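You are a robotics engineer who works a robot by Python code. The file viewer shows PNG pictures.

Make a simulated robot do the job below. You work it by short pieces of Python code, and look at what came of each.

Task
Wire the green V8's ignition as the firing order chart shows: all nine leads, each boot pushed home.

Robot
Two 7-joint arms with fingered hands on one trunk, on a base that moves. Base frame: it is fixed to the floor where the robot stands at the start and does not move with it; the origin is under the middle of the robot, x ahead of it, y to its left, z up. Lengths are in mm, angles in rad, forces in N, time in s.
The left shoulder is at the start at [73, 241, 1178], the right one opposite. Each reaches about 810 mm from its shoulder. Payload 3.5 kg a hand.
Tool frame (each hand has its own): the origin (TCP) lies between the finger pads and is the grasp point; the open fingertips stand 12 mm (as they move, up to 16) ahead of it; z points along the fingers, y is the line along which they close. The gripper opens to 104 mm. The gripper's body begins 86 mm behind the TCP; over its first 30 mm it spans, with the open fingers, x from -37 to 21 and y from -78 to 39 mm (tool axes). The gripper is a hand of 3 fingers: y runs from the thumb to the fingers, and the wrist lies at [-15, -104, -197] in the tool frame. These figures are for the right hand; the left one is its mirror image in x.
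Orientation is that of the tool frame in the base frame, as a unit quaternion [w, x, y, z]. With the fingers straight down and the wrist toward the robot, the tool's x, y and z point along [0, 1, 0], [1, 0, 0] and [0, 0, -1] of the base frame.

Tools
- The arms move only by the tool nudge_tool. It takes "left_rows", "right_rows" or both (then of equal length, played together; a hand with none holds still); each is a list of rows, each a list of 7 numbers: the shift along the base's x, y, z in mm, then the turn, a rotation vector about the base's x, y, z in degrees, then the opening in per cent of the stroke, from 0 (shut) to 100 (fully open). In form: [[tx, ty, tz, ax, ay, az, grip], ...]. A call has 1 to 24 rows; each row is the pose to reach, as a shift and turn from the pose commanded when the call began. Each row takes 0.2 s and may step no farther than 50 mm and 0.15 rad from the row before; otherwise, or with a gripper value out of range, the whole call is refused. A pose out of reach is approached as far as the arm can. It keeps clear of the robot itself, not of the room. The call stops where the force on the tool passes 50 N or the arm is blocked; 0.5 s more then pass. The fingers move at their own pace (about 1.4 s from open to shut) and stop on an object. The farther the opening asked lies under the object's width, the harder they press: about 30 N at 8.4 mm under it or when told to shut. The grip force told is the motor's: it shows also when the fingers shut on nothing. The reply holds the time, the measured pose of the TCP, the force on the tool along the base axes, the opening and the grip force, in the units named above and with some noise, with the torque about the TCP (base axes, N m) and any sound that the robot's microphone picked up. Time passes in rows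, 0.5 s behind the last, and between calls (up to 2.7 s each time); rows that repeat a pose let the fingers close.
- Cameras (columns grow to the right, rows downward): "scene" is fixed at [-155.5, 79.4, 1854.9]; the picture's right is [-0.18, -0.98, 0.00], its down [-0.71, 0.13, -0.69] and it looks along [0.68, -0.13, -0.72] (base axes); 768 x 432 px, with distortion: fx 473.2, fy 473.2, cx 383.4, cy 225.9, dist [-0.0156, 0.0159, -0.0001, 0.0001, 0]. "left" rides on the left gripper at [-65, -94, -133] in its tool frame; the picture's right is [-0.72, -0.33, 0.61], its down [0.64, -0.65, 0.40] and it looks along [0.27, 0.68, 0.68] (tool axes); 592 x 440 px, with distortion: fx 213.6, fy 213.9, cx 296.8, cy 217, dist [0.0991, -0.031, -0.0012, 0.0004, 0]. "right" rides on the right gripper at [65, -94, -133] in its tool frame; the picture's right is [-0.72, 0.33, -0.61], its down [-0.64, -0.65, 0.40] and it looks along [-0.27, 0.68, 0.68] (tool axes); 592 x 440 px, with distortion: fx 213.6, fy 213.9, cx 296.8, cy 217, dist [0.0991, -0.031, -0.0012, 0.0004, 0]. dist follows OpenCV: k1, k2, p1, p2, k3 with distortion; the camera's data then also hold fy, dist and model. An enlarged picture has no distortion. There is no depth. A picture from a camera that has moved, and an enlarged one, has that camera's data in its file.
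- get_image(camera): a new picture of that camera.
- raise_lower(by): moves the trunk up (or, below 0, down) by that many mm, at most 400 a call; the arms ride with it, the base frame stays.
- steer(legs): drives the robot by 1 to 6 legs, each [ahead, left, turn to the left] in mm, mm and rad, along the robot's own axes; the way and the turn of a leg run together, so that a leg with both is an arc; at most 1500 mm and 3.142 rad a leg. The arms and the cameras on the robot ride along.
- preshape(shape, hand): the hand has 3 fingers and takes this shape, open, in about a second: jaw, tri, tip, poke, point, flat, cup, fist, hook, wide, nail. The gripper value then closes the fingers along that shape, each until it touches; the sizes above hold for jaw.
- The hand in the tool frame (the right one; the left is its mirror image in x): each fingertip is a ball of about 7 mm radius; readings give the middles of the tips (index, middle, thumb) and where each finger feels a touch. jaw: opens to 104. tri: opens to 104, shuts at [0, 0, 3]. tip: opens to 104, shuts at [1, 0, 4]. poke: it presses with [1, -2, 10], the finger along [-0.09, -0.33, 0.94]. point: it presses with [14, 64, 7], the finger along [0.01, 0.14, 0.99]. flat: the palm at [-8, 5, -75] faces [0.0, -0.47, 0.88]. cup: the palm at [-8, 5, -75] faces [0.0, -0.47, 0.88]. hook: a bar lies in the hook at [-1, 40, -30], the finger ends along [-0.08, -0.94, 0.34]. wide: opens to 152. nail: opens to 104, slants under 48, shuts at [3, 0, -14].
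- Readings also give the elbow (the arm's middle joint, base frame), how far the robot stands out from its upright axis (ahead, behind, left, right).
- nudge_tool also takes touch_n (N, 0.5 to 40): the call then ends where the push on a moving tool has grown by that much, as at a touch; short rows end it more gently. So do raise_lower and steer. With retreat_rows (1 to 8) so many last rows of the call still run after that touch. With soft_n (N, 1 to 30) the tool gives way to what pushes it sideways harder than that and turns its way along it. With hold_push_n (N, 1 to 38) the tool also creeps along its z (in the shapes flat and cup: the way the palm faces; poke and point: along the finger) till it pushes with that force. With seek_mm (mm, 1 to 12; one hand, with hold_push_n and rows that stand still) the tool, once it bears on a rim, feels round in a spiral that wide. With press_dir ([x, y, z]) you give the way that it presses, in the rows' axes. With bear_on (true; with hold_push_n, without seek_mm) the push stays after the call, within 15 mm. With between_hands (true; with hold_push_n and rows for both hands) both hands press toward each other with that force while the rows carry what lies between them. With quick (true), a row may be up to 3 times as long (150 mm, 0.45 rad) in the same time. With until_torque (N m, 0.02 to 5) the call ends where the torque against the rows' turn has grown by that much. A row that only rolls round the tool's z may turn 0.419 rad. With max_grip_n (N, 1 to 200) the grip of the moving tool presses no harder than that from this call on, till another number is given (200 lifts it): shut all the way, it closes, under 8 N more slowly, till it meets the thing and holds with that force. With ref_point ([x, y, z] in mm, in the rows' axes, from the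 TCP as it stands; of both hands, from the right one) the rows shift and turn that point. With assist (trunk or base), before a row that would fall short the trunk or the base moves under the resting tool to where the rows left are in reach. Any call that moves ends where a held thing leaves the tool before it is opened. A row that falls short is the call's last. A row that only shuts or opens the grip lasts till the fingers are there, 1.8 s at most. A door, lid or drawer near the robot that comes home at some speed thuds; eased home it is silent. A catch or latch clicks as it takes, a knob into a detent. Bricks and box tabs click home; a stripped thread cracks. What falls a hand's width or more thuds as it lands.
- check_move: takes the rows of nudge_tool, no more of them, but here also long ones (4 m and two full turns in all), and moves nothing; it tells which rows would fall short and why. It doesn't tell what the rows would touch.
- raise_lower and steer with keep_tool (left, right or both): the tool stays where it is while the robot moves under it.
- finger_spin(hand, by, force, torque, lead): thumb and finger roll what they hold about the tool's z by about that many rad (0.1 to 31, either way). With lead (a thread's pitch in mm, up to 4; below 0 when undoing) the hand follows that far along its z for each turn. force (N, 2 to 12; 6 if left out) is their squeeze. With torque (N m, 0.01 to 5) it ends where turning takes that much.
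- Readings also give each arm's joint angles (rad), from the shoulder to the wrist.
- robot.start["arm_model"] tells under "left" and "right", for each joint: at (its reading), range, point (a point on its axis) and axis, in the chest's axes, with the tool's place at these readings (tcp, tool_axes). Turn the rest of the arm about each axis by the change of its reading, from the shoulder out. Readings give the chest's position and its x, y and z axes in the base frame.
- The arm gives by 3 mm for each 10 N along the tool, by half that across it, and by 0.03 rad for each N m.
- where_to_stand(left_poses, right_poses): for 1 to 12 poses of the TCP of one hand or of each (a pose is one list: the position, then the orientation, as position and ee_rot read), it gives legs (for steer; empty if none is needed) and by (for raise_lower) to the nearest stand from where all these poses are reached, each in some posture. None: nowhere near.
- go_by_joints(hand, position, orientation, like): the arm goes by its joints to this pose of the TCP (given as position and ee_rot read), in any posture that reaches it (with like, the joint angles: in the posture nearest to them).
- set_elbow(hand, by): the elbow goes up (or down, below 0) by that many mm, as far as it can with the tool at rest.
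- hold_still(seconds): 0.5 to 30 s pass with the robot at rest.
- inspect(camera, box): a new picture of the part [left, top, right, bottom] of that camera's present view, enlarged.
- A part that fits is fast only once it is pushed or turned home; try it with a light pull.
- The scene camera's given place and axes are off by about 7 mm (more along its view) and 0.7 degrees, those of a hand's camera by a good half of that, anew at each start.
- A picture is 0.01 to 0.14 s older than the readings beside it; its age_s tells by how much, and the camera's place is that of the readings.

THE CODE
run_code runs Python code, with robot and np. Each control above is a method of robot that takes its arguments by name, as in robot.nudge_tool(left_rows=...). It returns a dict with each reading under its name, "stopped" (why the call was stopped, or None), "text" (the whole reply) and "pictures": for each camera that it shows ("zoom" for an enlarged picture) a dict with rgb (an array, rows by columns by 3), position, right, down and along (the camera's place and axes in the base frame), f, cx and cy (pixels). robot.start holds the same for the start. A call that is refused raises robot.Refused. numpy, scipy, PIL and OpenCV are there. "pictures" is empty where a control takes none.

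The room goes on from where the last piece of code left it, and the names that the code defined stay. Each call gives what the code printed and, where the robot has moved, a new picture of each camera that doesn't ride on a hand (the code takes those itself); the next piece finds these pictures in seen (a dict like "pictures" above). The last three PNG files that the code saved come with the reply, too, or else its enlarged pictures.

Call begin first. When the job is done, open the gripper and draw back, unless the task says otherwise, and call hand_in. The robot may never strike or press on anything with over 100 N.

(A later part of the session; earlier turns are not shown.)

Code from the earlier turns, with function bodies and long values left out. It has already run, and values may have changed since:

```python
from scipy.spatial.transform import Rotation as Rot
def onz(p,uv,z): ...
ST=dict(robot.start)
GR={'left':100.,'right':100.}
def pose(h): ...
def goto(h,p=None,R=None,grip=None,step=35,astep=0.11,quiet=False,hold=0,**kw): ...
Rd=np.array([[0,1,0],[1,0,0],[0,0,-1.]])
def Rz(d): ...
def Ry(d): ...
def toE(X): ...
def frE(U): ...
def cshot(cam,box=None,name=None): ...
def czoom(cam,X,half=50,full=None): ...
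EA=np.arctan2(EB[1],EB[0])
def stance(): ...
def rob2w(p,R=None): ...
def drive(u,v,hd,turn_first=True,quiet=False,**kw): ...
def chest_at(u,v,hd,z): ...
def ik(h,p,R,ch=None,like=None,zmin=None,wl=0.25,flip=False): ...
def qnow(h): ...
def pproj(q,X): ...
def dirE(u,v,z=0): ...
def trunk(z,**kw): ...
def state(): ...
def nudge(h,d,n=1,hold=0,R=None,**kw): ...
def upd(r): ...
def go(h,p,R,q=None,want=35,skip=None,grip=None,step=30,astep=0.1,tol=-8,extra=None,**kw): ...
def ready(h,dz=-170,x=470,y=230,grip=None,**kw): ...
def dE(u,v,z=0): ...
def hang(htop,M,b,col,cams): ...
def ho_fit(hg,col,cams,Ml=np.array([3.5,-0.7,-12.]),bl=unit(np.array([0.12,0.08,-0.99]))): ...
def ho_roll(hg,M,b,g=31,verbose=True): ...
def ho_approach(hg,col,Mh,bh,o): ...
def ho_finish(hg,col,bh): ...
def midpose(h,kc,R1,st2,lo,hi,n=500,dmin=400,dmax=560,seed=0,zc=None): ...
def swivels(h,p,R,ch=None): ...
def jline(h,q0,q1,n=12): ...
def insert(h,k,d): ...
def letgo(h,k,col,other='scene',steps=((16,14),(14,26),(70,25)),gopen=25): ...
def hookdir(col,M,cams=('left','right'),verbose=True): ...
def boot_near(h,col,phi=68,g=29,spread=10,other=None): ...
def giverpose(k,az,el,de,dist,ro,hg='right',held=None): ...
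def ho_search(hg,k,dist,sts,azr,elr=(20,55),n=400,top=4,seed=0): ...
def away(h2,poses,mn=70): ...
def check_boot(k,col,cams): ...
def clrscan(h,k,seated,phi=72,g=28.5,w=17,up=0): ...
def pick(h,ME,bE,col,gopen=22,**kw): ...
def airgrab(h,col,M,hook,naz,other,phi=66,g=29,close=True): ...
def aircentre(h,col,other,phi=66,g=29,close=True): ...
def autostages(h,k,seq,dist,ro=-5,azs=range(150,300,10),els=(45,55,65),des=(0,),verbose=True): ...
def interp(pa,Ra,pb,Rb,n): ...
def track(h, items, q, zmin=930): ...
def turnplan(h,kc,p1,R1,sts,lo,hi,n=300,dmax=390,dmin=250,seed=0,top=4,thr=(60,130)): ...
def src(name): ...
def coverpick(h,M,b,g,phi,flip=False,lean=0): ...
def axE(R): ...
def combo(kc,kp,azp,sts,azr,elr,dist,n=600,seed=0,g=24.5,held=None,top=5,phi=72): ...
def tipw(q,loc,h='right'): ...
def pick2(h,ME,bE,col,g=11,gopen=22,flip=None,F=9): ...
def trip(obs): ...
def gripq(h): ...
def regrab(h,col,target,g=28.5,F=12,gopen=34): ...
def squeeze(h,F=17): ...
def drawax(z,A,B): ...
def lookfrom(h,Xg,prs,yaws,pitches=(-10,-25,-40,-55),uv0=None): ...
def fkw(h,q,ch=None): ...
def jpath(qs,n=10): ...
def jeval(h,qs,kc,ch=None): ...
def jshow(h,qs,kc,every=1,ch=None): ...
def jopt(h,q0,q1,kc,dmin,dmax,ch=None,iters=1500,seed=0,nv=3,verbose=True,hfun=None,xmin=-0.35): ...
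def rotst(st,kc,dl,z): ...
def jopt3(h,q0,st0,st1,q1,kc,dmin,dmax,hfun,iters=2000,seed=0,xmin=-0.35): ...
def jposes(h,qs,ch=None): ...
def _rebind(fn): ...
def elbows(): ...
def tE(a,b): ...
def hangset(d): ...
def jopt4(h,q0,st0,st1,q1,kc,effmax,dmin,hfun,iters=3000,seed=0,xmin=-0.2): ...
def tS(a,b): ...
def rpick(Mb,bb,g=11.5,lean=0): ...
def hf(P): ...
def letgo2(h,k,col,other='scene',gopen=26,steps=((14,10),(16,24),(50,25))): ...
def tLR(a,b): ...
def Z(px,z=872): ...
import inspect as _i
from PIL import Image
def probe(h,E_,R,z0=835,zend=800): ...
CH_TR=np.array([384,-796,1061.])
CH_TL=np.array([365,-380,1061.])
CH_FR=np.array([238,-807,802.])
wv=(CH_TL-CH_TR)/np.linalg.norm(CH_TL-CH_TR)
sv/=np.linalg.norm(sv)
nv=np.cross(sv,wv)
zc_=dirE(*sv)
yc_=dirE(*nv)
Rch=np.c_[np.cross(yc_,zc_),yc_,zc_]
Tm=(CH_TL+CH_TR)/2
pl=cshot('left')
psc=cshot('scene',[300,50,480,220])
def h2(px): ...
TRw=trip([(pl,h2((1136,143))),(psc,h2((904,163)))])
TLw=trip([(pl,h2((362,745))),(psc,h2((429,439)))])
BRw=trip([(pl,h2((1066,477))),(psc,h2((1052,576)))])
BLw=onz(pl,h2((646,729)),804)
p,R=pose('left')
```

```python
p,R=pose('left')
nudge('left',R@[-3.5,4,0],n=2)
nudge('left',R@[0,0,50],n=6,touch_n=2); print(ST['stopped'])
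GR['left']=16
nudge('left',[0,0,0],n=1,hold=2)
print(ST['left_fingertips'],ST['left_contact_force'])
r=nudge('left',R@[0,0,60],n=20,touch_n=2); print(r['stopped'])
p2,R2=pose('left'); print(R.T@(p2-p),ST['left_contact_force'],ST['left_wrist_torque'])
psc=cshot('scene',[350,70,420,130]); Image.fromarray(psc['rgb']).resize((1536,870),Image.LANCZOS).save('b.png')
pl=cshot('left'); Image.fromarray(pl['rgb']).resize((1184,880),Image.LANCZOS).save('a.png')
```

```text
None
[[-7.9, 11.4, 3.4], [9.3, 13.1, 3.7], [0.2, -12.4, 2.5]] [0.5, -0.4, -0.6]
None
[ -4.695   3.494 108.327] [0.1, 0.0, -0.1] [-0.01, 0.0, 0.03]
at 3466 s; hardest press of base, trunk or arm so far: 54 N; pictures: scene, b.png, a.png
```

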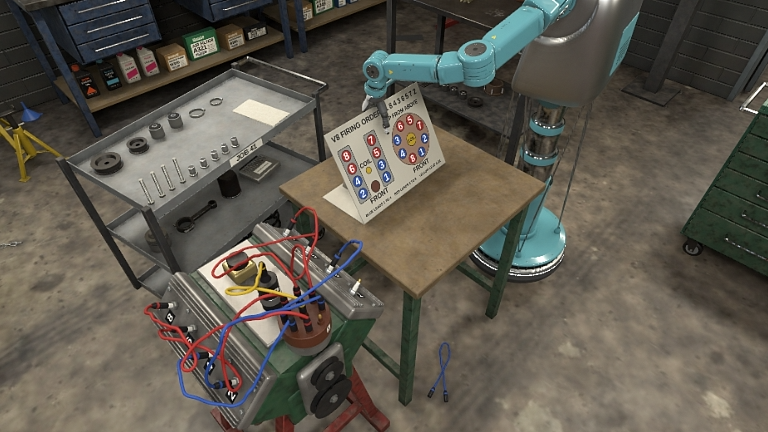

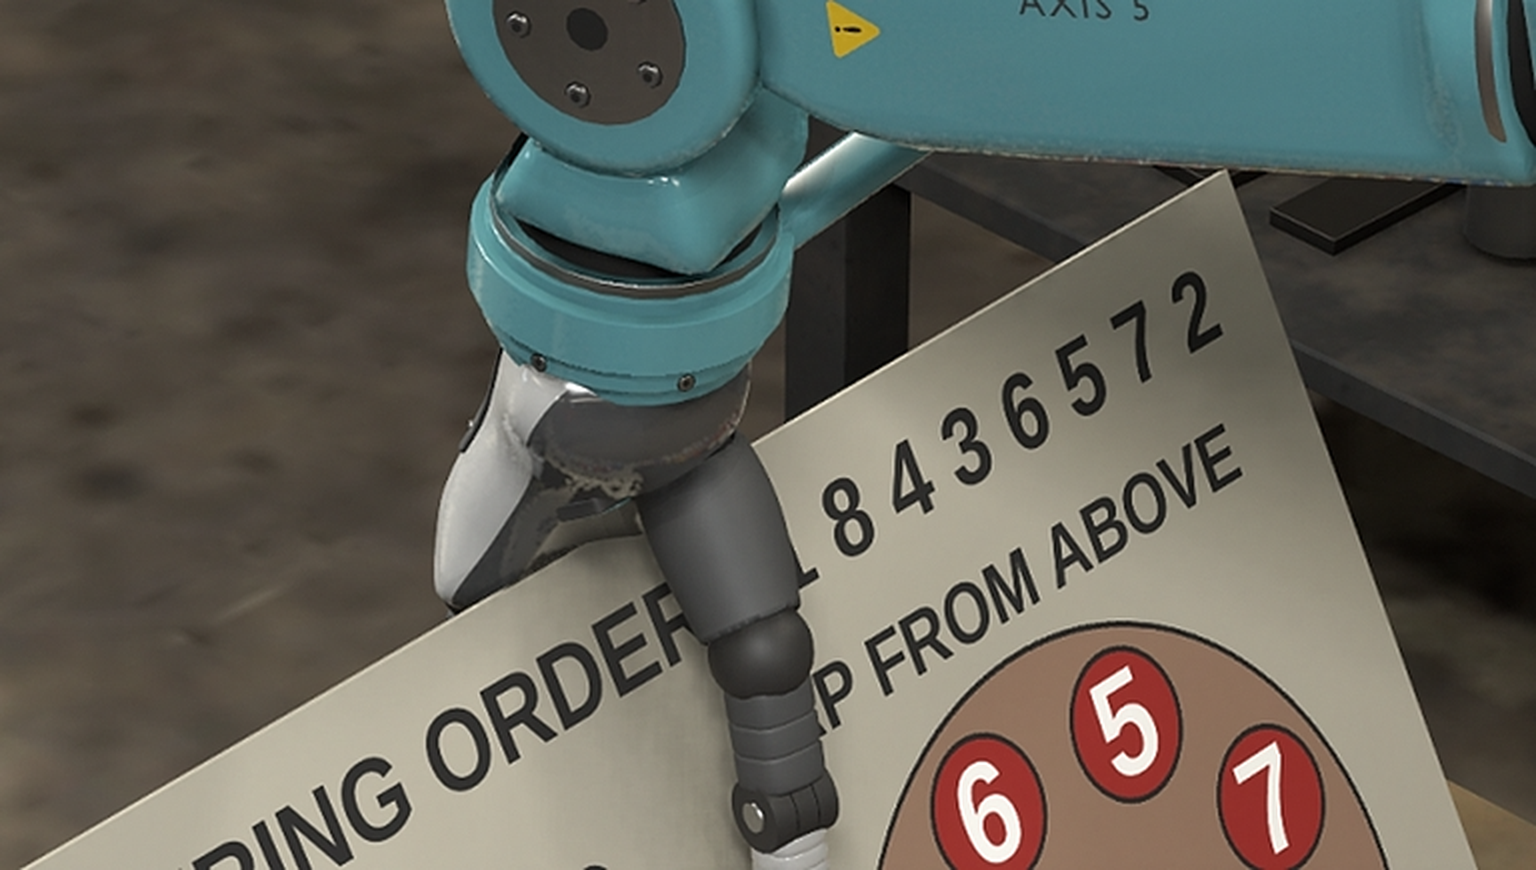

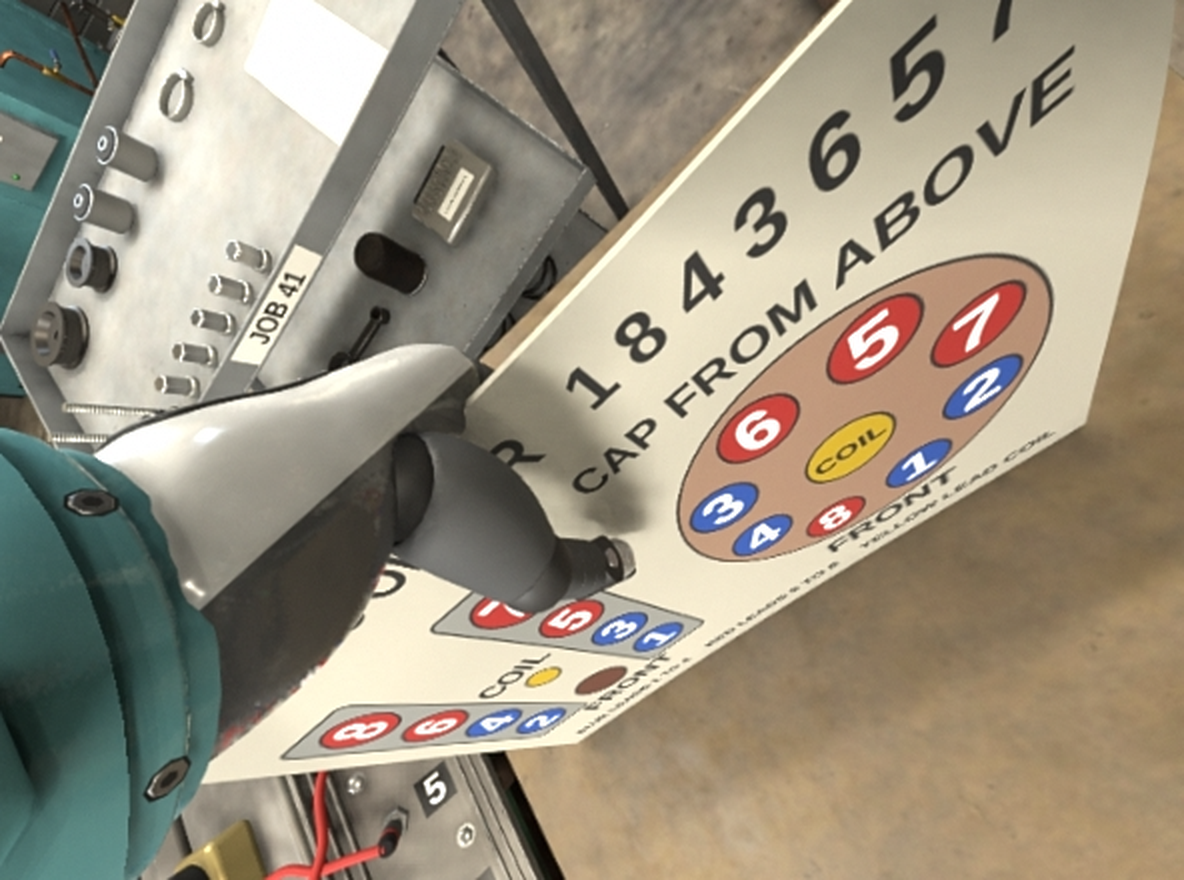

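```python
r=nudge('left',R@[0,0,14],n=14,touch_n=2); print(r['stopped'])
p2,R2=pose('left'); print(R.T@(p2-p),ST['left_contact_force'],ST['left_wrist_torque'])
r=nudge('left',[0,0,0],n=1,hold=4); print(ST['left_mean force'],R.T@np.array(ST['left_mean force']))
```

```text
stopped in row 4 (left hand): the force on the tool changed by as much as was asked; the commanded pose now lies on the row's line, as far along as the tool got
[ -3.27    4.403 108.041] [0.2, 0.9, 0.7] [-0.06, 0.02, 0.01]
[0.79, 0.51, 1.19] [-0.064  0.234 -1.497]
at 3468 s; hardest press of base, trunk or arm so far: 54 N; pictures: scene
```

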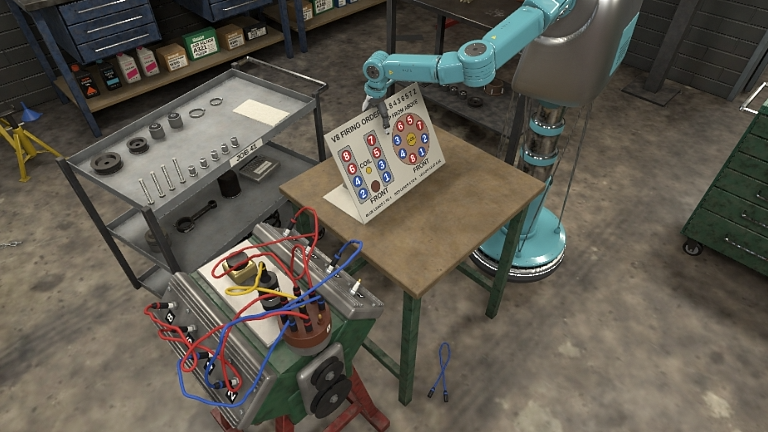

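```python
GR['left']=0
r=nudge('left',[0,0,0],n=1,hold=5,max_grip_n=30); print(ST['left_grip_width'],ST['left_grip_force'],ST['left_fingertips'],ST['left_mean force'],ST.get('left_touch'))
CHART_GRASP=pose('left'); CHART_STANCE=stance().copy(); CHART_Q=qnow('left').copy()
p,R=CHART_GRASP
CHC={k:R.T@(X-p) for k,X in dict(TR=TRw,TL=TLw,BR=BRw,BL=BLw).items()}; print(CHC)
pl0=cshot('left')
r=nudge('left',[0,0,35],n=7,hold=5); print(r['stopped'],ST['left_grip_width'],ST['left_grip_force'],ST['left_fingertips'],ST['left_mean force'],ST['left_wrist_torque'],ST.get('left_touch'))
pl=cshot('left'); a=pl0['rgb'].astype(float).mean(2); b=pl['rgb'].astype(float).mean(2)
Image.fromarray(np.dstack([a,b,b]).astype('uint8')).resize((1184,880),Image.LANCZOS).save('a.png')
psc=cshot('scene',[300,50,480,220]); Image.fromarray(psc['rgb']).resize((1536,870),Image.LANCZOS).save('b.png')
```

```text
0.1 29.6 [[-6.9, 4.3, 3.1], [9.3, 5.4, 3.1], [-0.7, -7.4, 3.3]] [-0.13, -0.08, 1.34] [[-7.8, 1.0, 2.8], [8.8, 1.1, 3.0], [0.0, -1.7, 2.6]]
{'TR': array([-208.507,   -0.89 ,  -84.006]), 'TL': array([208.688,   0.274, -85.268]), 'BR': array([-208.691,   -0.248,  216.085]), 'BL': array([211.962,  -2.218, 216.852])}
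None 0.1 30.4 [[-7.5, 6.2, 2.9], [9.3, 5.4, 3.1], [-0.1, -5.4, 2.1]] [-0.11, 0.08, -2.62] [0.03, -0.01, 0.05] [[-7.4, 1.9, 2.6], [9.3, 1.7, 3.6], [1.2, -0.9, 1.8]]
at 3473 s; hardest press of base, trunk or arm so far: 54 N; pictures: scene, a.png, b.png
```

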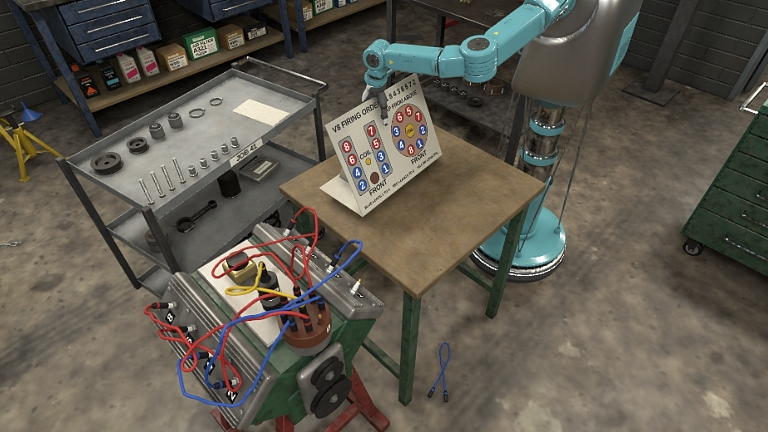

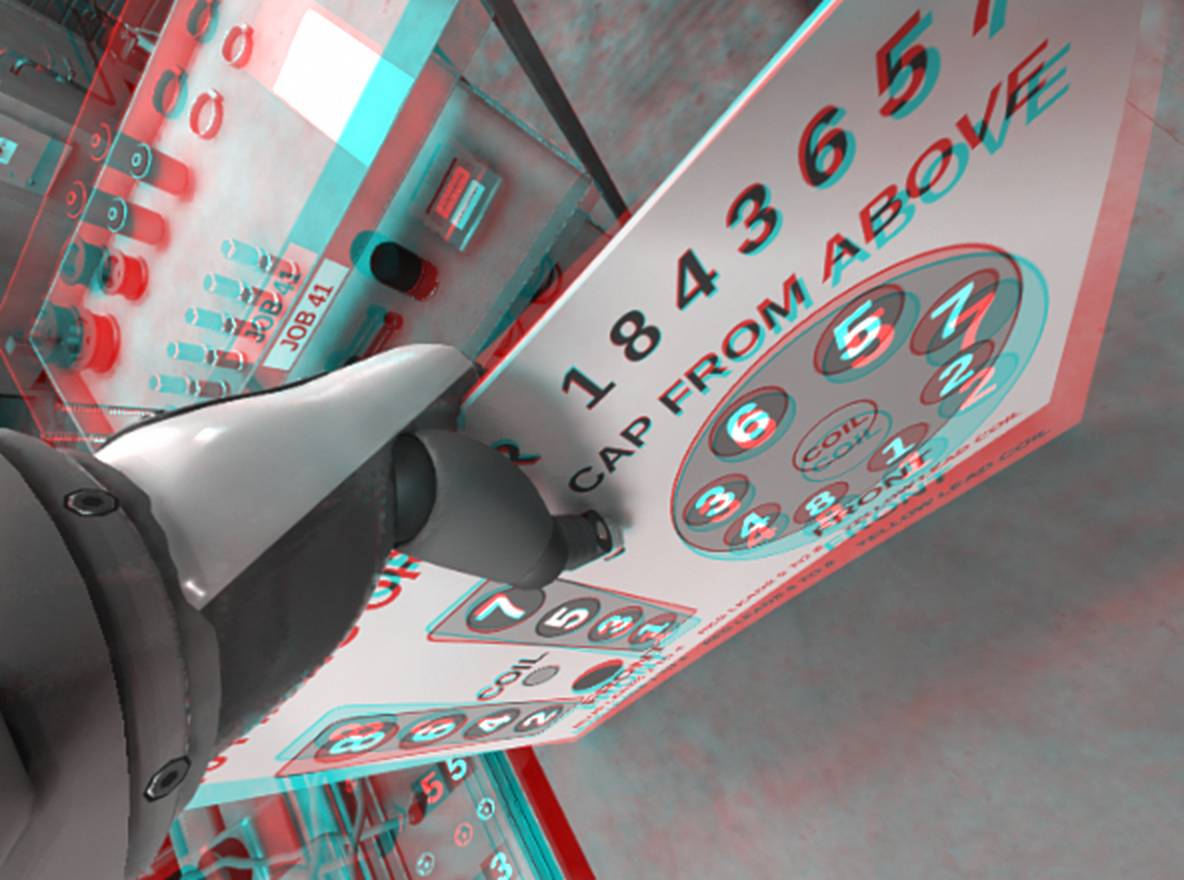

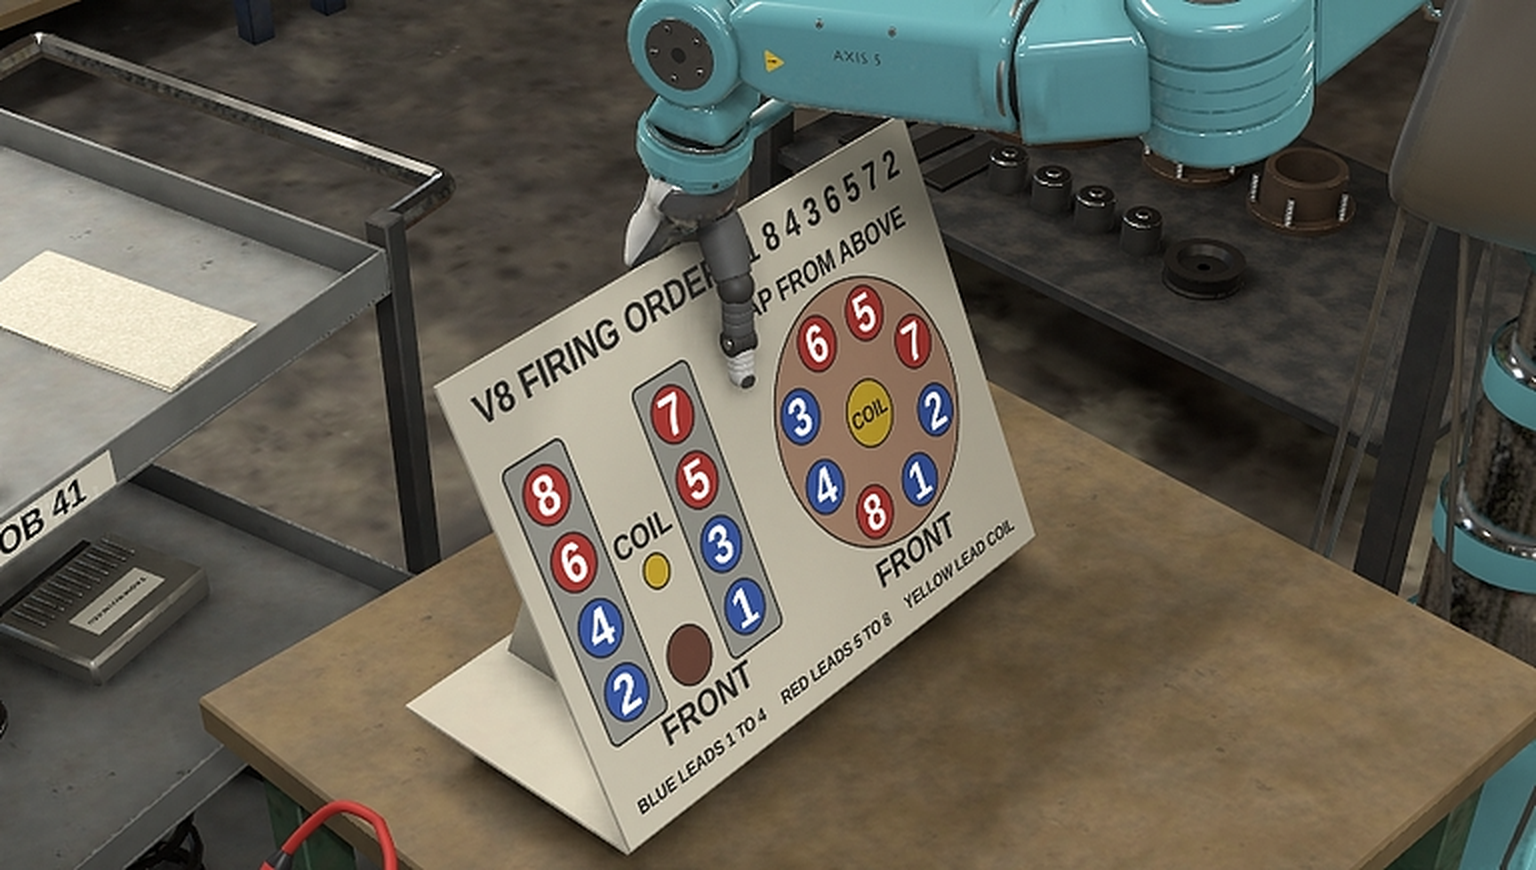

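```python
import cv2
from scipy import ndimage as ndi
from scipy.optimize import least_squares
def discs(pic):
    im=pic['rgb'].astype(float); r,g,b=im[...,0],im[...,1],im[...,2]; out=[]
    for nm,m in (('r',(r>1.9*g)&(r>1.9*b)&(r>60)),('b',(b>1.5*r)&(b>1.2*g)&(b>50)),('y',(r>2.2*b)&(g>1.9*b)&(r<1.5*g)&(r>80))):
        m=ndi.binary_closing(m,iterations=1); L,n=ndi.label(m)
        for i,sl in enumerate(ndi.find_objects(L)):
            pts=np.argwhere(L[sl]==i+1)
            if len(pts)<25: continue
            hull_=cv2.convexHull((pts[:,::-1]+[sl[1].start,sl[0].start]).astype(np.int32)); M_=cv2.moments(hull_)
            if M_['m00']>25: out.append((nm,M_['m10']/M_['m00'],M_['m01']/M_['m00'],M_['m00']))
    return out
print(pl0.keys())
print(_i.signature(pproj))
D0=discs(pl0); print([(d[0],round(d[1]),round(d[2]),round(d[3])) for d in D0])
nudge('left',[0,0,110],n=8)
nudge('left',dE(60,-260,0),n=14)
state()
pf=czoom('scene',frE([-60,-520,5]),half=38); Image.fromarray(pf['rgb']).resize((1536,int(1536*pf['rgb'].shape[0]/pf['rgb'].shape[1])),Image.LANCZOS).save('a.png'); print(pf['rgb'].shape)
```

```text
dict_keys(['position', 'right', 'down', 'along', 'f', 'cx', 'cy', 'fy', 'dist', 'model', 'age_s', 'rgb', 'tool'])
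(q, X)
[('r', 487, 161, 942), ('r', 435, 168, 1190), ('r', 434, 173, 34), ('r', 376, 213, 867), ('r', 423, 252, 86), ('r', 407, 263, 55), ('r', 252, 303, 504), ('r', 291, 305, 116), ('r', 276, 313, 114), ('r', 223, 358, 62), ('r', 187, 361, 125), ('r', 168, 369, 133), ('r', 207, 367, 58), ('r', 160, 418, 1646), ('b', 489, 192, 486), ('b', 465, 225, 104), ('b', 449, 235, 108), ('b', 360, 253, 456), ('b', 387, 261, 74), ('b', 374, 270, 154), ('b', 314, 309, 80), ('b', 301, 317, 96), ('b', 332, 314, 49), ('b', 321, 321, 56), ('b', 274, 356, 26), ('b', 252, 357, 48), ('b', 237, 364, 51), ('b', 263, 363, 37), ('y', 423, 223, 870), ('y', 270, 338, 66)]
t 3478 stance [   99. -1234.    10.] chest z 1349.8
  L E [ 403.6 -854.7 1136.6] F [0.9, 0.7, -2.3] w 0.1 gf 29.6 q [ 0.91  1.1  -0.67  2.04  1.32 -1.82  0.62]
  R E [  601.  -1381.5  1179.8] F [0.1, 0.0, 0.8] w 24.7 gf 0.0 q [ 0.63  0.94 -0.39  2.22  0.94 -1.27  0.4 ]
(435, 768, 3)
at 3478 s; hardest press of base, trunk or arm so far: 54 N; pictures: scene, a.png
```

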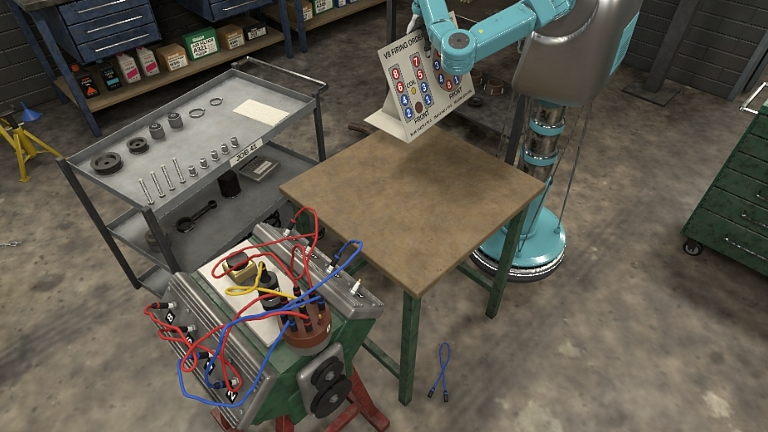

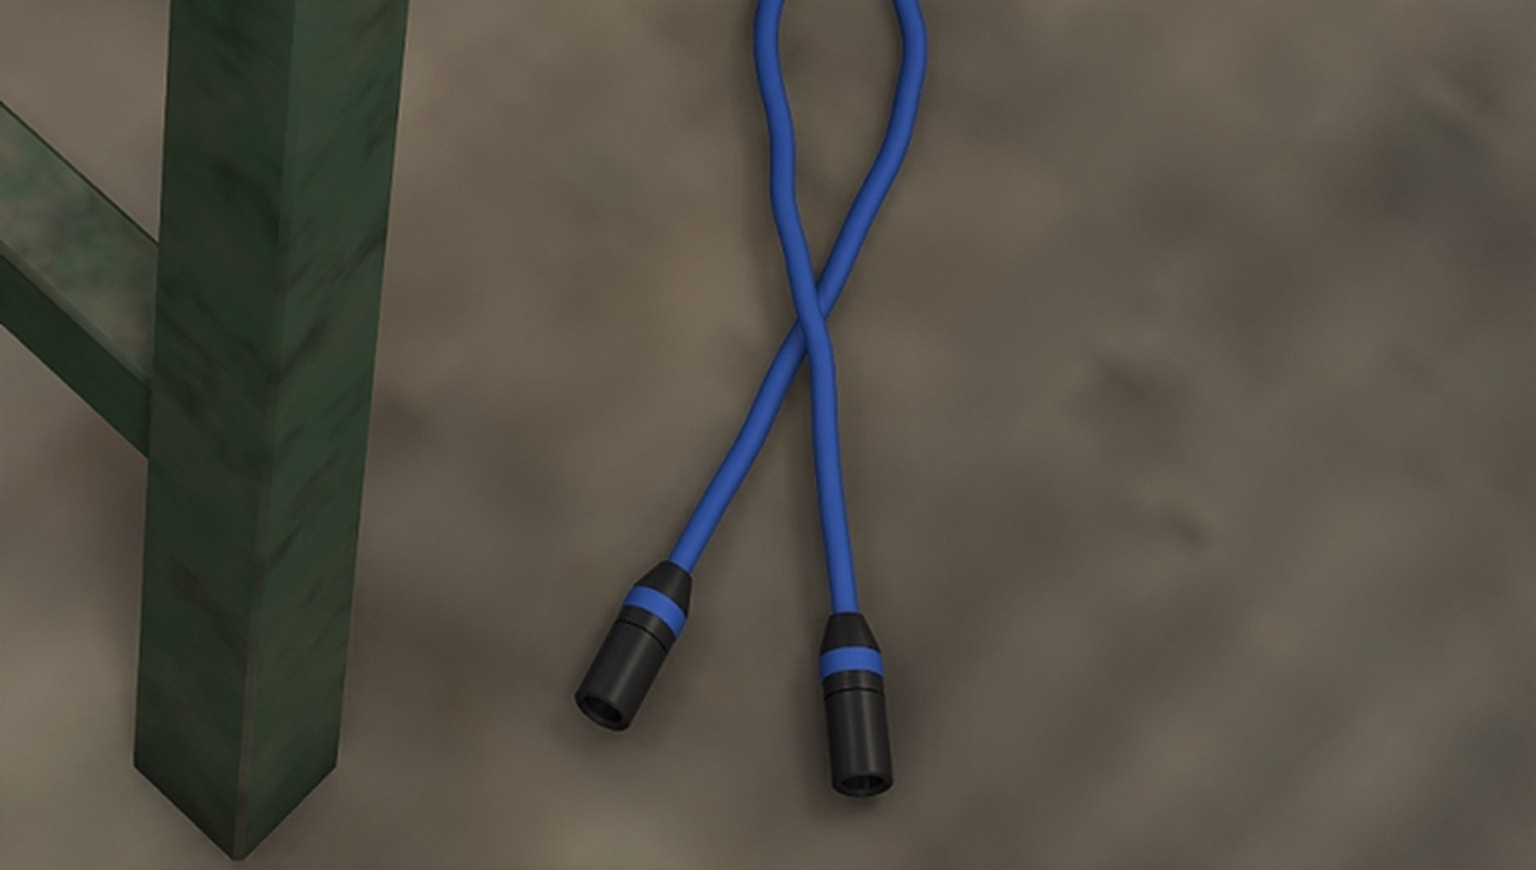

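```python
for n,px,z_ in [('mouthA',(862,783),8.5),('neckA',(845,612),7),('midA',(826,480),8),('X',(811,320),10),('mouthB',(603,710),8.5),('neckB',(680,567),7),('midB',(750,440),4),('loopF',(912,50),3.5),('loopR',(765,40),3.5),('leg',(238,858),0),('leg2',(336,765),0),('leg3',(134,765),0)]:
    print(n,toE(onz(pf,h2(px),z_)).round(1))
nudge('left',dE(100,-100,30),n=8)
drive(60,-1400,10)
drive(-750,-1400,10)
state(); print(ST.get('left_touch'))
```

```text
mouthA [-144.3 -460.8    8.5]
neckA [-110.4 -494.6    7. ]
midA [ -82.8 -519.4    8. ]
X [ -50.1 -551.7   10. ]
mouthB [ -82.9 -427.5    8.5]
neckB [ -70.8 -472.9    7. ]
midB [ -59.6 -515.4    4. ]
loopF [ -14.9 -638.9    3.5]
loopR [  16.8 -611.6    3.5]
leg [ -39.7 -332.5    0. ]
leg2 [ -40.7 -369.3   -0. ]
leg3 [  -2.9 -331.3    0. ]
stance [   58.933 -1400.533     9.858] stop None t 3482.1 [('left_touch', [[-8.9, 2.2, 3.8], [10.3, 1.8, 3.1], [0.4, -1.2, 1.7]]), ('hardest press of base, trunk or arm so far', '54 N'), ('stops so far', '2, the hardest at 52 N')]
stance [ -757.363 -1408.729    10.374] stop None t 3486.8 [('left_touch', [[-6.2, 0.5, 3.1], [9.0, 3.1, 4.8], [3.0, -0.2, 2.4]]), ('hardest press of base, trunk or arm so far', '54 N'), ('stops so far', '2, the hardest at 52 N')]
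t 3487 stance [ -757. -1409.    10.] chest z 1347.7
  L E [ -351.9 -1122.1  1167.1] F [-1.0, -0.2, -2.8] w 0.1 gf 30.3 q [ 1.39  0.72 -1.12  1.72  1.34 -1.8   0.78]
  R E [ -252.3 -1548.3  1179.5] F [0.6, 0.0, 0.0] w 24.7 gf 0.1 q [ 0.64  0.94 -0.38  2.22  0.94 -1.27  0.4 ]
[[-6.2, 0.5, 3.1], [9.0, 3.1, 4.8], [3.0, -0.2, 2.4]]
at 3487 s; hardest press of base, trunk or arm so far: 54 N; pictures: scene
```

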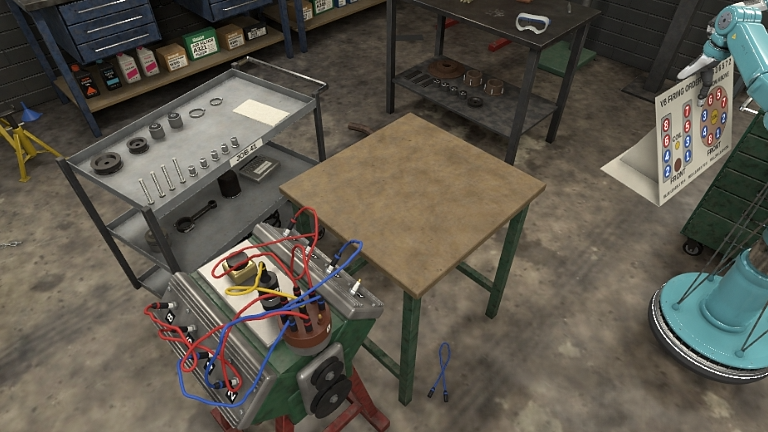

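```python
# chart frame: origin rear-left bottom corner of foot; axes: a (scoop dir, rear), l (left), z up -- in tool coords of the grasp
p,R=CHART_GRASP
lw=(TLw-TRw); lw[2]=0; lw/=np.linalg.norm(lw); aw=np.cross(lw,[0,0,1.])
Ow=BLw+aw*192; Ow[2]=800.7; print(toE(Ow))
CR0=R.T@np.c_[aw,lw,[0,0,1.]]; CO0=R.T@(Ow-p); print(CO0,CR0)
# face points with texture from pl0 for tracking
Cw=np.c_[aw,lw,[0,0,1.]]
fb=Cw.T@(BLw-Ow); ft=Cw.T@(TLw-Ow); print(fb,ft)
gs,gl=np.meshgrid(np.linspace(0.04,0.96,70),np.linspace(-405,-12,110)); 
FP=np.c_[fb[0]+(ft[0]-fb[0])*gs.ravel()-1,gl.ravel(),fb[2]+(ft[2]-fb[2])*gs.ravel()]
def projd(pic,X):
    Xc=(X-np.array(pic['position']))@np.c_[pic['right'],pic['down'],pic['along']]
    x=Xc[:,0]/Xc[:,2]; y=Xc[:,1]/Xc[:,2]
    if 'dist' in pic:
        k1,k2,p1,p2,k3=pic['dist']; r2=x*x+y*y; f=1+k1*r2+k2*r2*r2
        x,y=x*f+2*p1*x*y+p2*(r2+2*x*x),y*f+p1*(r2+2*y*y)+2*p2*x*y
    return np.c_[pic['f']*x+pic['cx'],pic.get('fy',pic['f'])*y+pic['cy']],Xc[:,2]
def feat(pic,s):
    im=pic['rgb'].astype(float)+8; g=np.log(im[...,1]); return ndi.gaussian_filter(g,s)-ndi.gaussian_filter(g,s*3+3)
uv,_=projd(pl0,FP@Cw.T+Ow)
mask=np.ones((440,592),np.uint8); cv2.fillPoly(mask,[np.array([[0,200],[235,160],[300,240],[330,275],[310,300],[265,315],[200,300],[120,400],[100,440],[0,440]])],0)
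okp=(uv[:,0]>5)&(uv[:,0]<586)&(uv[:,1]>5)&(uv[:,1]<434); okp[okp]&=mask[uv[okp,1].astype(int),uv[okp,0].astype(int)]>0
FP=FP[okp]; uv=uv[okp]; REF={s:ndi.map_coordinates(feat(pl0,s),uv[:,::-1].T,order=1) for s in (6,3,1.2)}
CX=np.zeros(6)
def chartpose(show=False):
    global CX
    pic=cshot('left'); p,R=pose('left'); x=CX.copy()
    def W(x):
        Q=Rot.from_rotvec(np.radians(x[:3])).as_matrix(); return R@(Q@CO0+x[3:])+p, R@Q@CR0
    for s in (6,3,1.2):
        F=feat(pic,s)
        def res(x):
            O_,C_=W(x); u_,_=projd(pic,FP@C_.T+O_); return np.r_[ndi.map_coordinates(F,u_[:,::-1].T,order=1,mode='nearest')-REF[s],x[3:]*[.02,.3,.02]]
        so=least_squares(res,x,diff_step=None,loss='soft_l1',f_scale=0.1,x_scale=[1,1,1,2,2,2],max_nfev=40,jac='3-point'); x=so.x
    CX=x; O_,C_=W(x); a=C_[:,0]; aE=toE(O_+a)-toE(O_)
    cz=[(O_+C_@c)[2] for c in ([0,0,0],[0,-417,0],[-192,0,0],[-192,-417,0])]
    print('in hand',x.round(1),'rms %.3f'%np.sqrt(np.mean(so.fun**2)),'corner',toE(O_).round(1),'yaw %.1f'%np.degrees(np.arctan2(aE[1],aE[0])),'z RL,RR,FL,FR',np.round(cz,1))
    return O_,C_
chartpose()
def chart_tool(u,v,z,yaw,pitch=0,roll=0):
    C_=Rz(yaw+np.degrees(EA))@Ry(pitch)@Rot.from_euler('x',roll,degrees=True).as_matrix()
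    R=C_@CR0.T; return frE([u,v,z])-R@CO0,R
for st in [(-570,-900,0),(-600,-880,0),(-560,-950,10)]:
    ch=chest_at(*st,907); o=[]
    for c in [(-130,-560,40,0),(-130,-560,0,0),(-60,-490,0,0),(0,-450,0,0),(-100,-490,150,0)]:
        s=ik('left',*chart_tool(*c),ch=ch); o.append(None if s is None else (round(float(s['score']),2),toE(s['elbow']).round().tolist()))
    print(st,o,s['q'])
```

```text
[ 411.906 -379.721  800.7  ]
[211.229 165.853 123.974] [[-0.004  1.    -0.006]
 [ 0.867  0.    -0.499]
 [-0.499 -0.007 -0.867]]
[-192.    -0.     3.3] [-39.177  -1.022 263.948]
in hand [-3.5  2.5  9.9  4.7  1.   0.9] rms 0.065 corner [-231.4 -926.9  974.2] yaw -7.1 z RL,RR,FL,FR [974.2 987.9 959.8 973.5]
(-570, -900, 0) [(0.43, [-347.0, -581.0, 621.0]), (0.43, [-340.0, -615.0, 616.0]), (0.22, [-296.0, -620.0, 633.0]), None, (0.45, [-339.0, -485.0, 672.0])] [ 0.663  0.7   -1.126  1.705  0.527 -1.185  0.982]
(-600, -880, 0) [(0.43, [-352.0, -587.0, 623.0]), (0.35, [-350.0, -632.0, 619.0]), None, None, (0.45, [-341.0, -486.0, 670.0])] [ 0.768  0.621 -1.183  1.599  0.573 -1.188  0.978]
(-560, -950, 10) [(0.43, [-377.0, -611.0, 622.0]), (0.43, [-369.0, -652.0, 616.0]), None, None, (0.45, [-372.0, -517.0, 670.0])] [ 0.771  0.618 -1.186  1.597  0.589 -1.172  0.801]
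at 3487 s; hardest press of base, trunk or arm so far: 54 N; pictures: none, as the robot has not moved
```

```python
from PIL import ImageDraw
def chartwire(O_,C_):
    P=lambda *c:O_+C_@np.array(c,float)
    E_=[((0,0,3),(0,-417,3)),((0,0,3),(-192,0,3)),((0,-417,3),(-192,-417,3)),((-192,0,3),(-192,-417,3)),((-192,0,3),(-39,0,264)),((-192,-417,3),(-39,-417,264)),((-39,0,264),(-39,-417,264))]
    return [np.linspace(P(*a),P(*b),30) for a,b in E_]
def over(pic,lines,name,sc=2):
    im=Image.fromarray(pic['rgb']).resize((pic['rgb'].shape[1]*sc,pic['rgb'].shape[0]*sc),Image.LANCZOS); d=ImageDraw.Draw(im)
    for L in lines:
        u_,zz=projd(pic,L); ok=(zz>20)&(np.abs(u_).max(1)<1500)
        pts=[tuple((q+.5)*sc-.5) for q in u_[ok]]
        if len(pts)>1: d.line(pts,fill=(255,0,255),width=1)
    im.save(name)
O_,C_=chartpose()
over(cshot('left'),chartwire(O_,C_),'a.png'); over(cshot('scene',[580,20,768,220]),chartwire(O_,C_),'b.png')
print(ST['left_fingertips'])
```

```text
in hand [-3.5  2.5  9.9  4.7  1.   0.9] rms 0.064 corner [-231.4 -926.9  974.2] yaw -7.1 z RL,RR,FL,FR [974.2 987.9 959.8 973.5]
[[-7.4, 4.5, 2.9], [8.5, 7.5, 3.3], [3.6, -5.8, 2.3]]
at 3487 s; hardest press of base, trunk or arm so far: 54 N; pictures: a.png, b.png
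```

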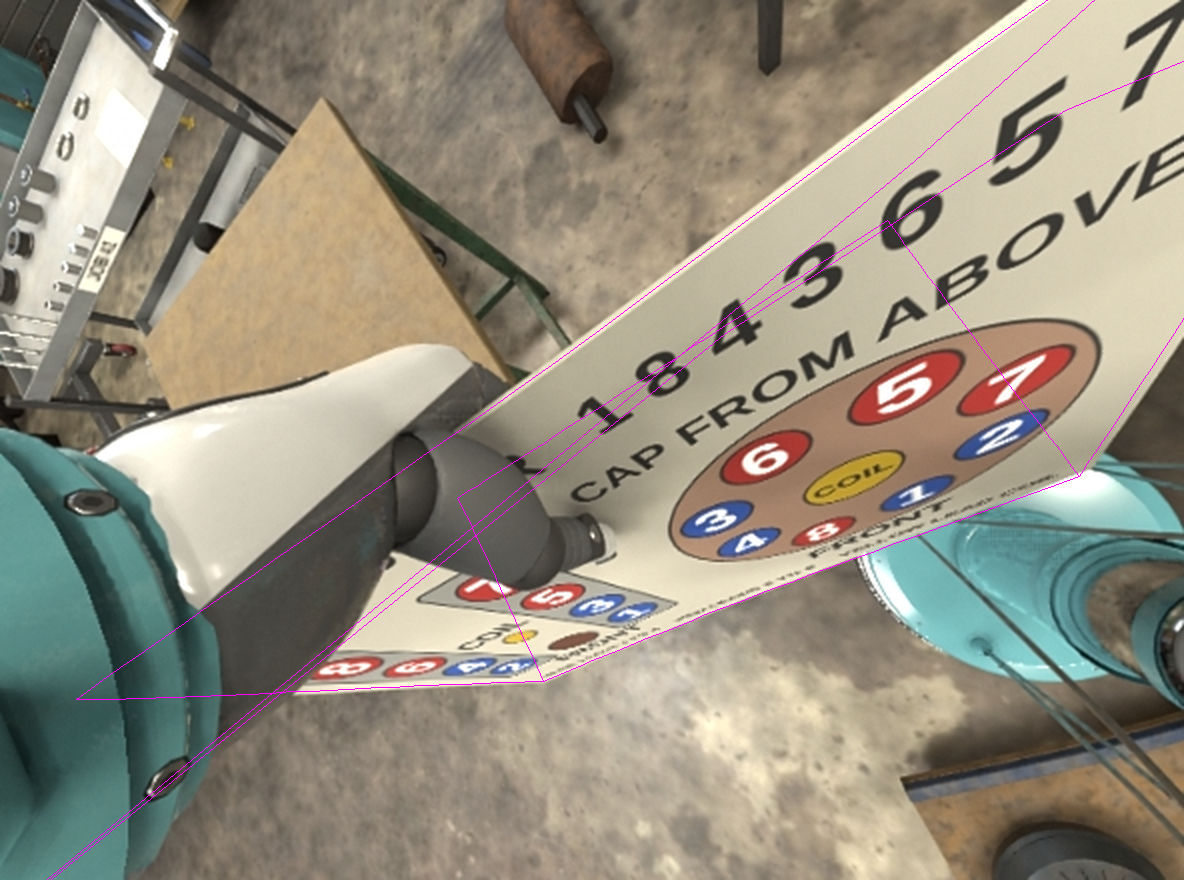

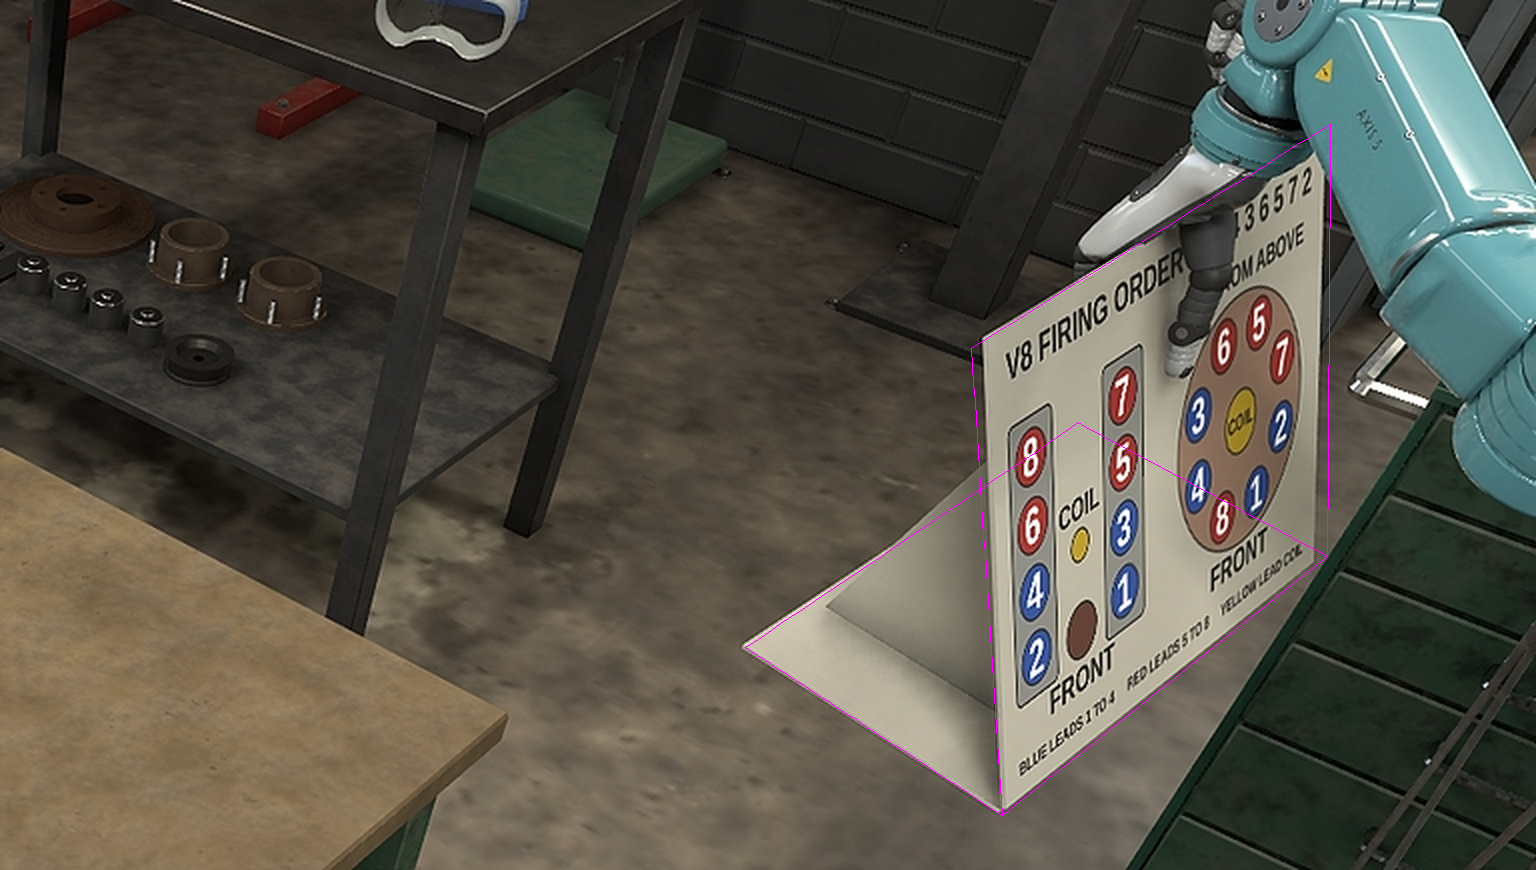

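```python
drive(-800,-900,0)
chartpose(); print(ST['left_fingertips'])
ready('right',dz=-200,x=330,y=400)
state(); elbows()
trunk(905)
chartpose(); state(); elbows(); print(ST['stands out'],ST['left_fingertips'])
```

```text
stance [-798.689 -889.684   -0.111] stop None t 3490.9 [('left_touch', [[-10.0, 2.5, 3.1], [8.3, 2.0, 3.3], [0.3, -1.8, 2.3]]), ('hardest press of base, trunk or arm so far', '54 N'), ('stops so far', '2, the hardest at 52 N')]
in hand [-5.   6.6  0.4 -3.3 -2.7  8.9] rms 0.187 corner [-216.  -479.7 1000.1] yaw -11.7 z RL,RR,FL,FR [1000.1  956.9  982.9  939.6]
[[-10.4, 5.4, 2.8], [8.8, 5.6, 3.3], [-0.7, -5.9, 3.2]]
t 3493 stance [-799. -889.   -0.] chest z 1350.3
  L E [-349.2 -682.7 1167.3] F [-0.1, -0.1, -2.1] w 0.1 gf 30.4 q [ 1.39  0.72 -1.12  1.72  1.34 -1.79  0.78]
  R E [ -468.7 -1289.4  1146. ] F [-0.9, -0.6, -0.1] w 24.7 gf 0.0 q [-0.55  0.83  0.91  2.3   1.48 -1.2  -0.31]
elbows [-521. -468. 1306.] [ -852. -1368.  1180.]
  * left_touch [[-4.9, 0.0, 4.1], [10.3, 2.8, 4.1], [3.2, -3.1, 2.4]]
  * hardest press of base, trunk or arm so far 54 N
  * stops so far 2, the hardest at 52 N
  * left_touch [[-10.5, -1.2, 1.6], [9.1, 2.5, 4.0], [1.6, -2.2, 2.5]]
  * right hand out of reach, approached as far as the arm can row 1
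  * hardest press of base, trunk or arm so far 54 N
  * stops so far 2, the hardest at 52 N
in hand [-3.6  3.7  8.1  2.3 -0.7  2. ] rms 0.064 corner [-200.9 -505.4  536.6] yaw -16.5 z RL,RR,FL,FR [536.6 538.9 523.2 525.4]
t 3500 stance [-799. -889.   -0.] chest z 906.8
  L E [-349.6 -681.6  724.5] F [-0.9, -0.1, -3.1] w 0.1 gf 29.6 q [ 1.57  0.87 -0.79  2.37  1.49 -2.01  1.2 ]
  R E [ -469.7 -1290.5   704.9] F [0.1, -0.4, -0.4] w 24.7 gf 0.2 q [-0.46  0.39  1.44  2.49  1.86 -1.37 -0.64]
elbows [-415. -429.  814.] [ -828. -1270.   739.]
[529.0, 240.0, 532.0, 534.0] [[-11.2, 3.0, 1.5], [8.8, 6.5, 3.3], [2.0, -7.0, 3.3]]
at 3500 s; hardest press of base, trunk or arm so far: 54 N; pictures: scene
```

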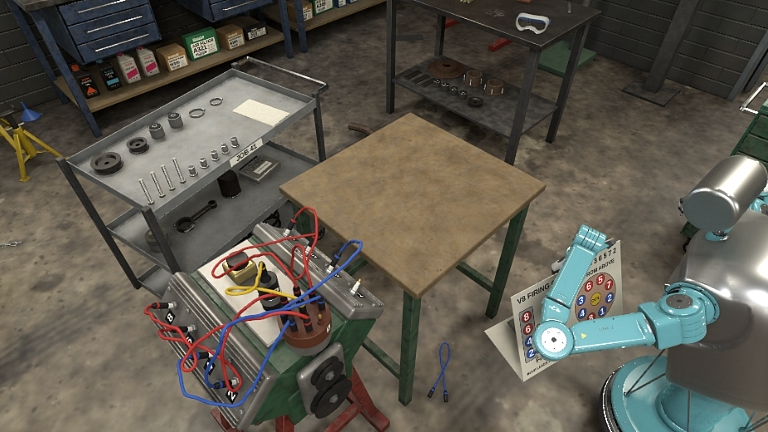

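```python
p_,R_=chart_tool(-290,-480,45,0)
goto('left',p_,R_,step=20,astep=0.04)
for i in range(3):
    chartpose(); print(ST['left_fingertips']); upd(robot.hold_still(seconds=0.5))
r=nudge('left',[0,0,-50],n=20,touch_n=3.5); print(r['stopped'])
nudge('left',[0,0,0],n=1,hold=4); print(ST['left_mean force'],ST['left_wrist_torque'],ST['left_fingertips'])
O_,C_=chartpose(); elbows()
pic=czoom('scene',frE([-200,-560,60]),half=75); over(pic,chartwire(O_,C_),'a.png')
```

```text
t=3505.8 stop=None
  L p=[561.3, -646.2, 235.5] F=[0.4, -0.7, -2.8] w=0.1 gf=29.7 q=[0.92, 0.55, -1.44, 1.26, 0.52, -0.82, 1.08]
  * left_touch: [[-9.1, 3.7, 3.7], [5.0, -2.1, 5.8], [-4.3, -1.0, 2.7]]
  * left joints allow a turn about the tool's z of: [0.349, -1.396]
  * hardest press of base, trunk or arm so far: 54 N
  * stops so far: 2, the hardest at 52 N
in hand [-1.   8.4  3.5 10.9 -7.8 12.3] rms 0.211 corner [-273.3 -464.4   59. ] yaw -7.4 z RL,RR,FL,FR [59.  20.  55.6 16.7]
[[-8.1, 8.6, 4.3], [9.1, 3.0, 1.8], [-5.2, -5.6, 3.0]]
in hand [ 1.4  6.8  2.2 17.8 -9.9  8.6] rms 0.214 corner [-288.  -455.1   57.2] yaw -5.4 z RL,RR,FL,FR [57.2 24.1 61.5 28.3]
[[-5.4, 7.4, 3.0], [8.9, 2.9, 1.9], [-3.2, -6.0, 2.7]]
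in hand [ 7.8  7.9  1.  20.3 -0.2 48.1] rms 0.202 corner [-321.3 -446.6   15.4] yaw -4.8 z RL,RR,FL,FR [ 15.4 -26.7  41.9  -0.2]
[[-8.5, 5.6, 3.7], [8.8, 5.2, 3.0], [1.1, -5.8, 3.5]]
stopped in row 18 (left hand): the force on the tool changed by as much as was asked; the commanded pose now lies on the row's line, as far along as the tool got
[0.12, -0.09, -2.03] [0.02, -0.02, -0.02] [[-9.6, 5.8, 3.1], [8.9, 5.6, 2.8], [-0.4, -6.7, 2.9]]
in hand [14.3 11.5  3.6 25.3 -3.5 45.8] rms 0.200 corner [-330.  -440.7  -22.1] yaw -8.1 z RL,RR,FL,FR [-22.1 -71.1  26.3 -22.6]
elbows [-493. -548.  634.] [ -828. -1270.   739.]
at 3513 s; hardest press of base, trunk or arm so far: 54 N; pictures: scene, a.png
```

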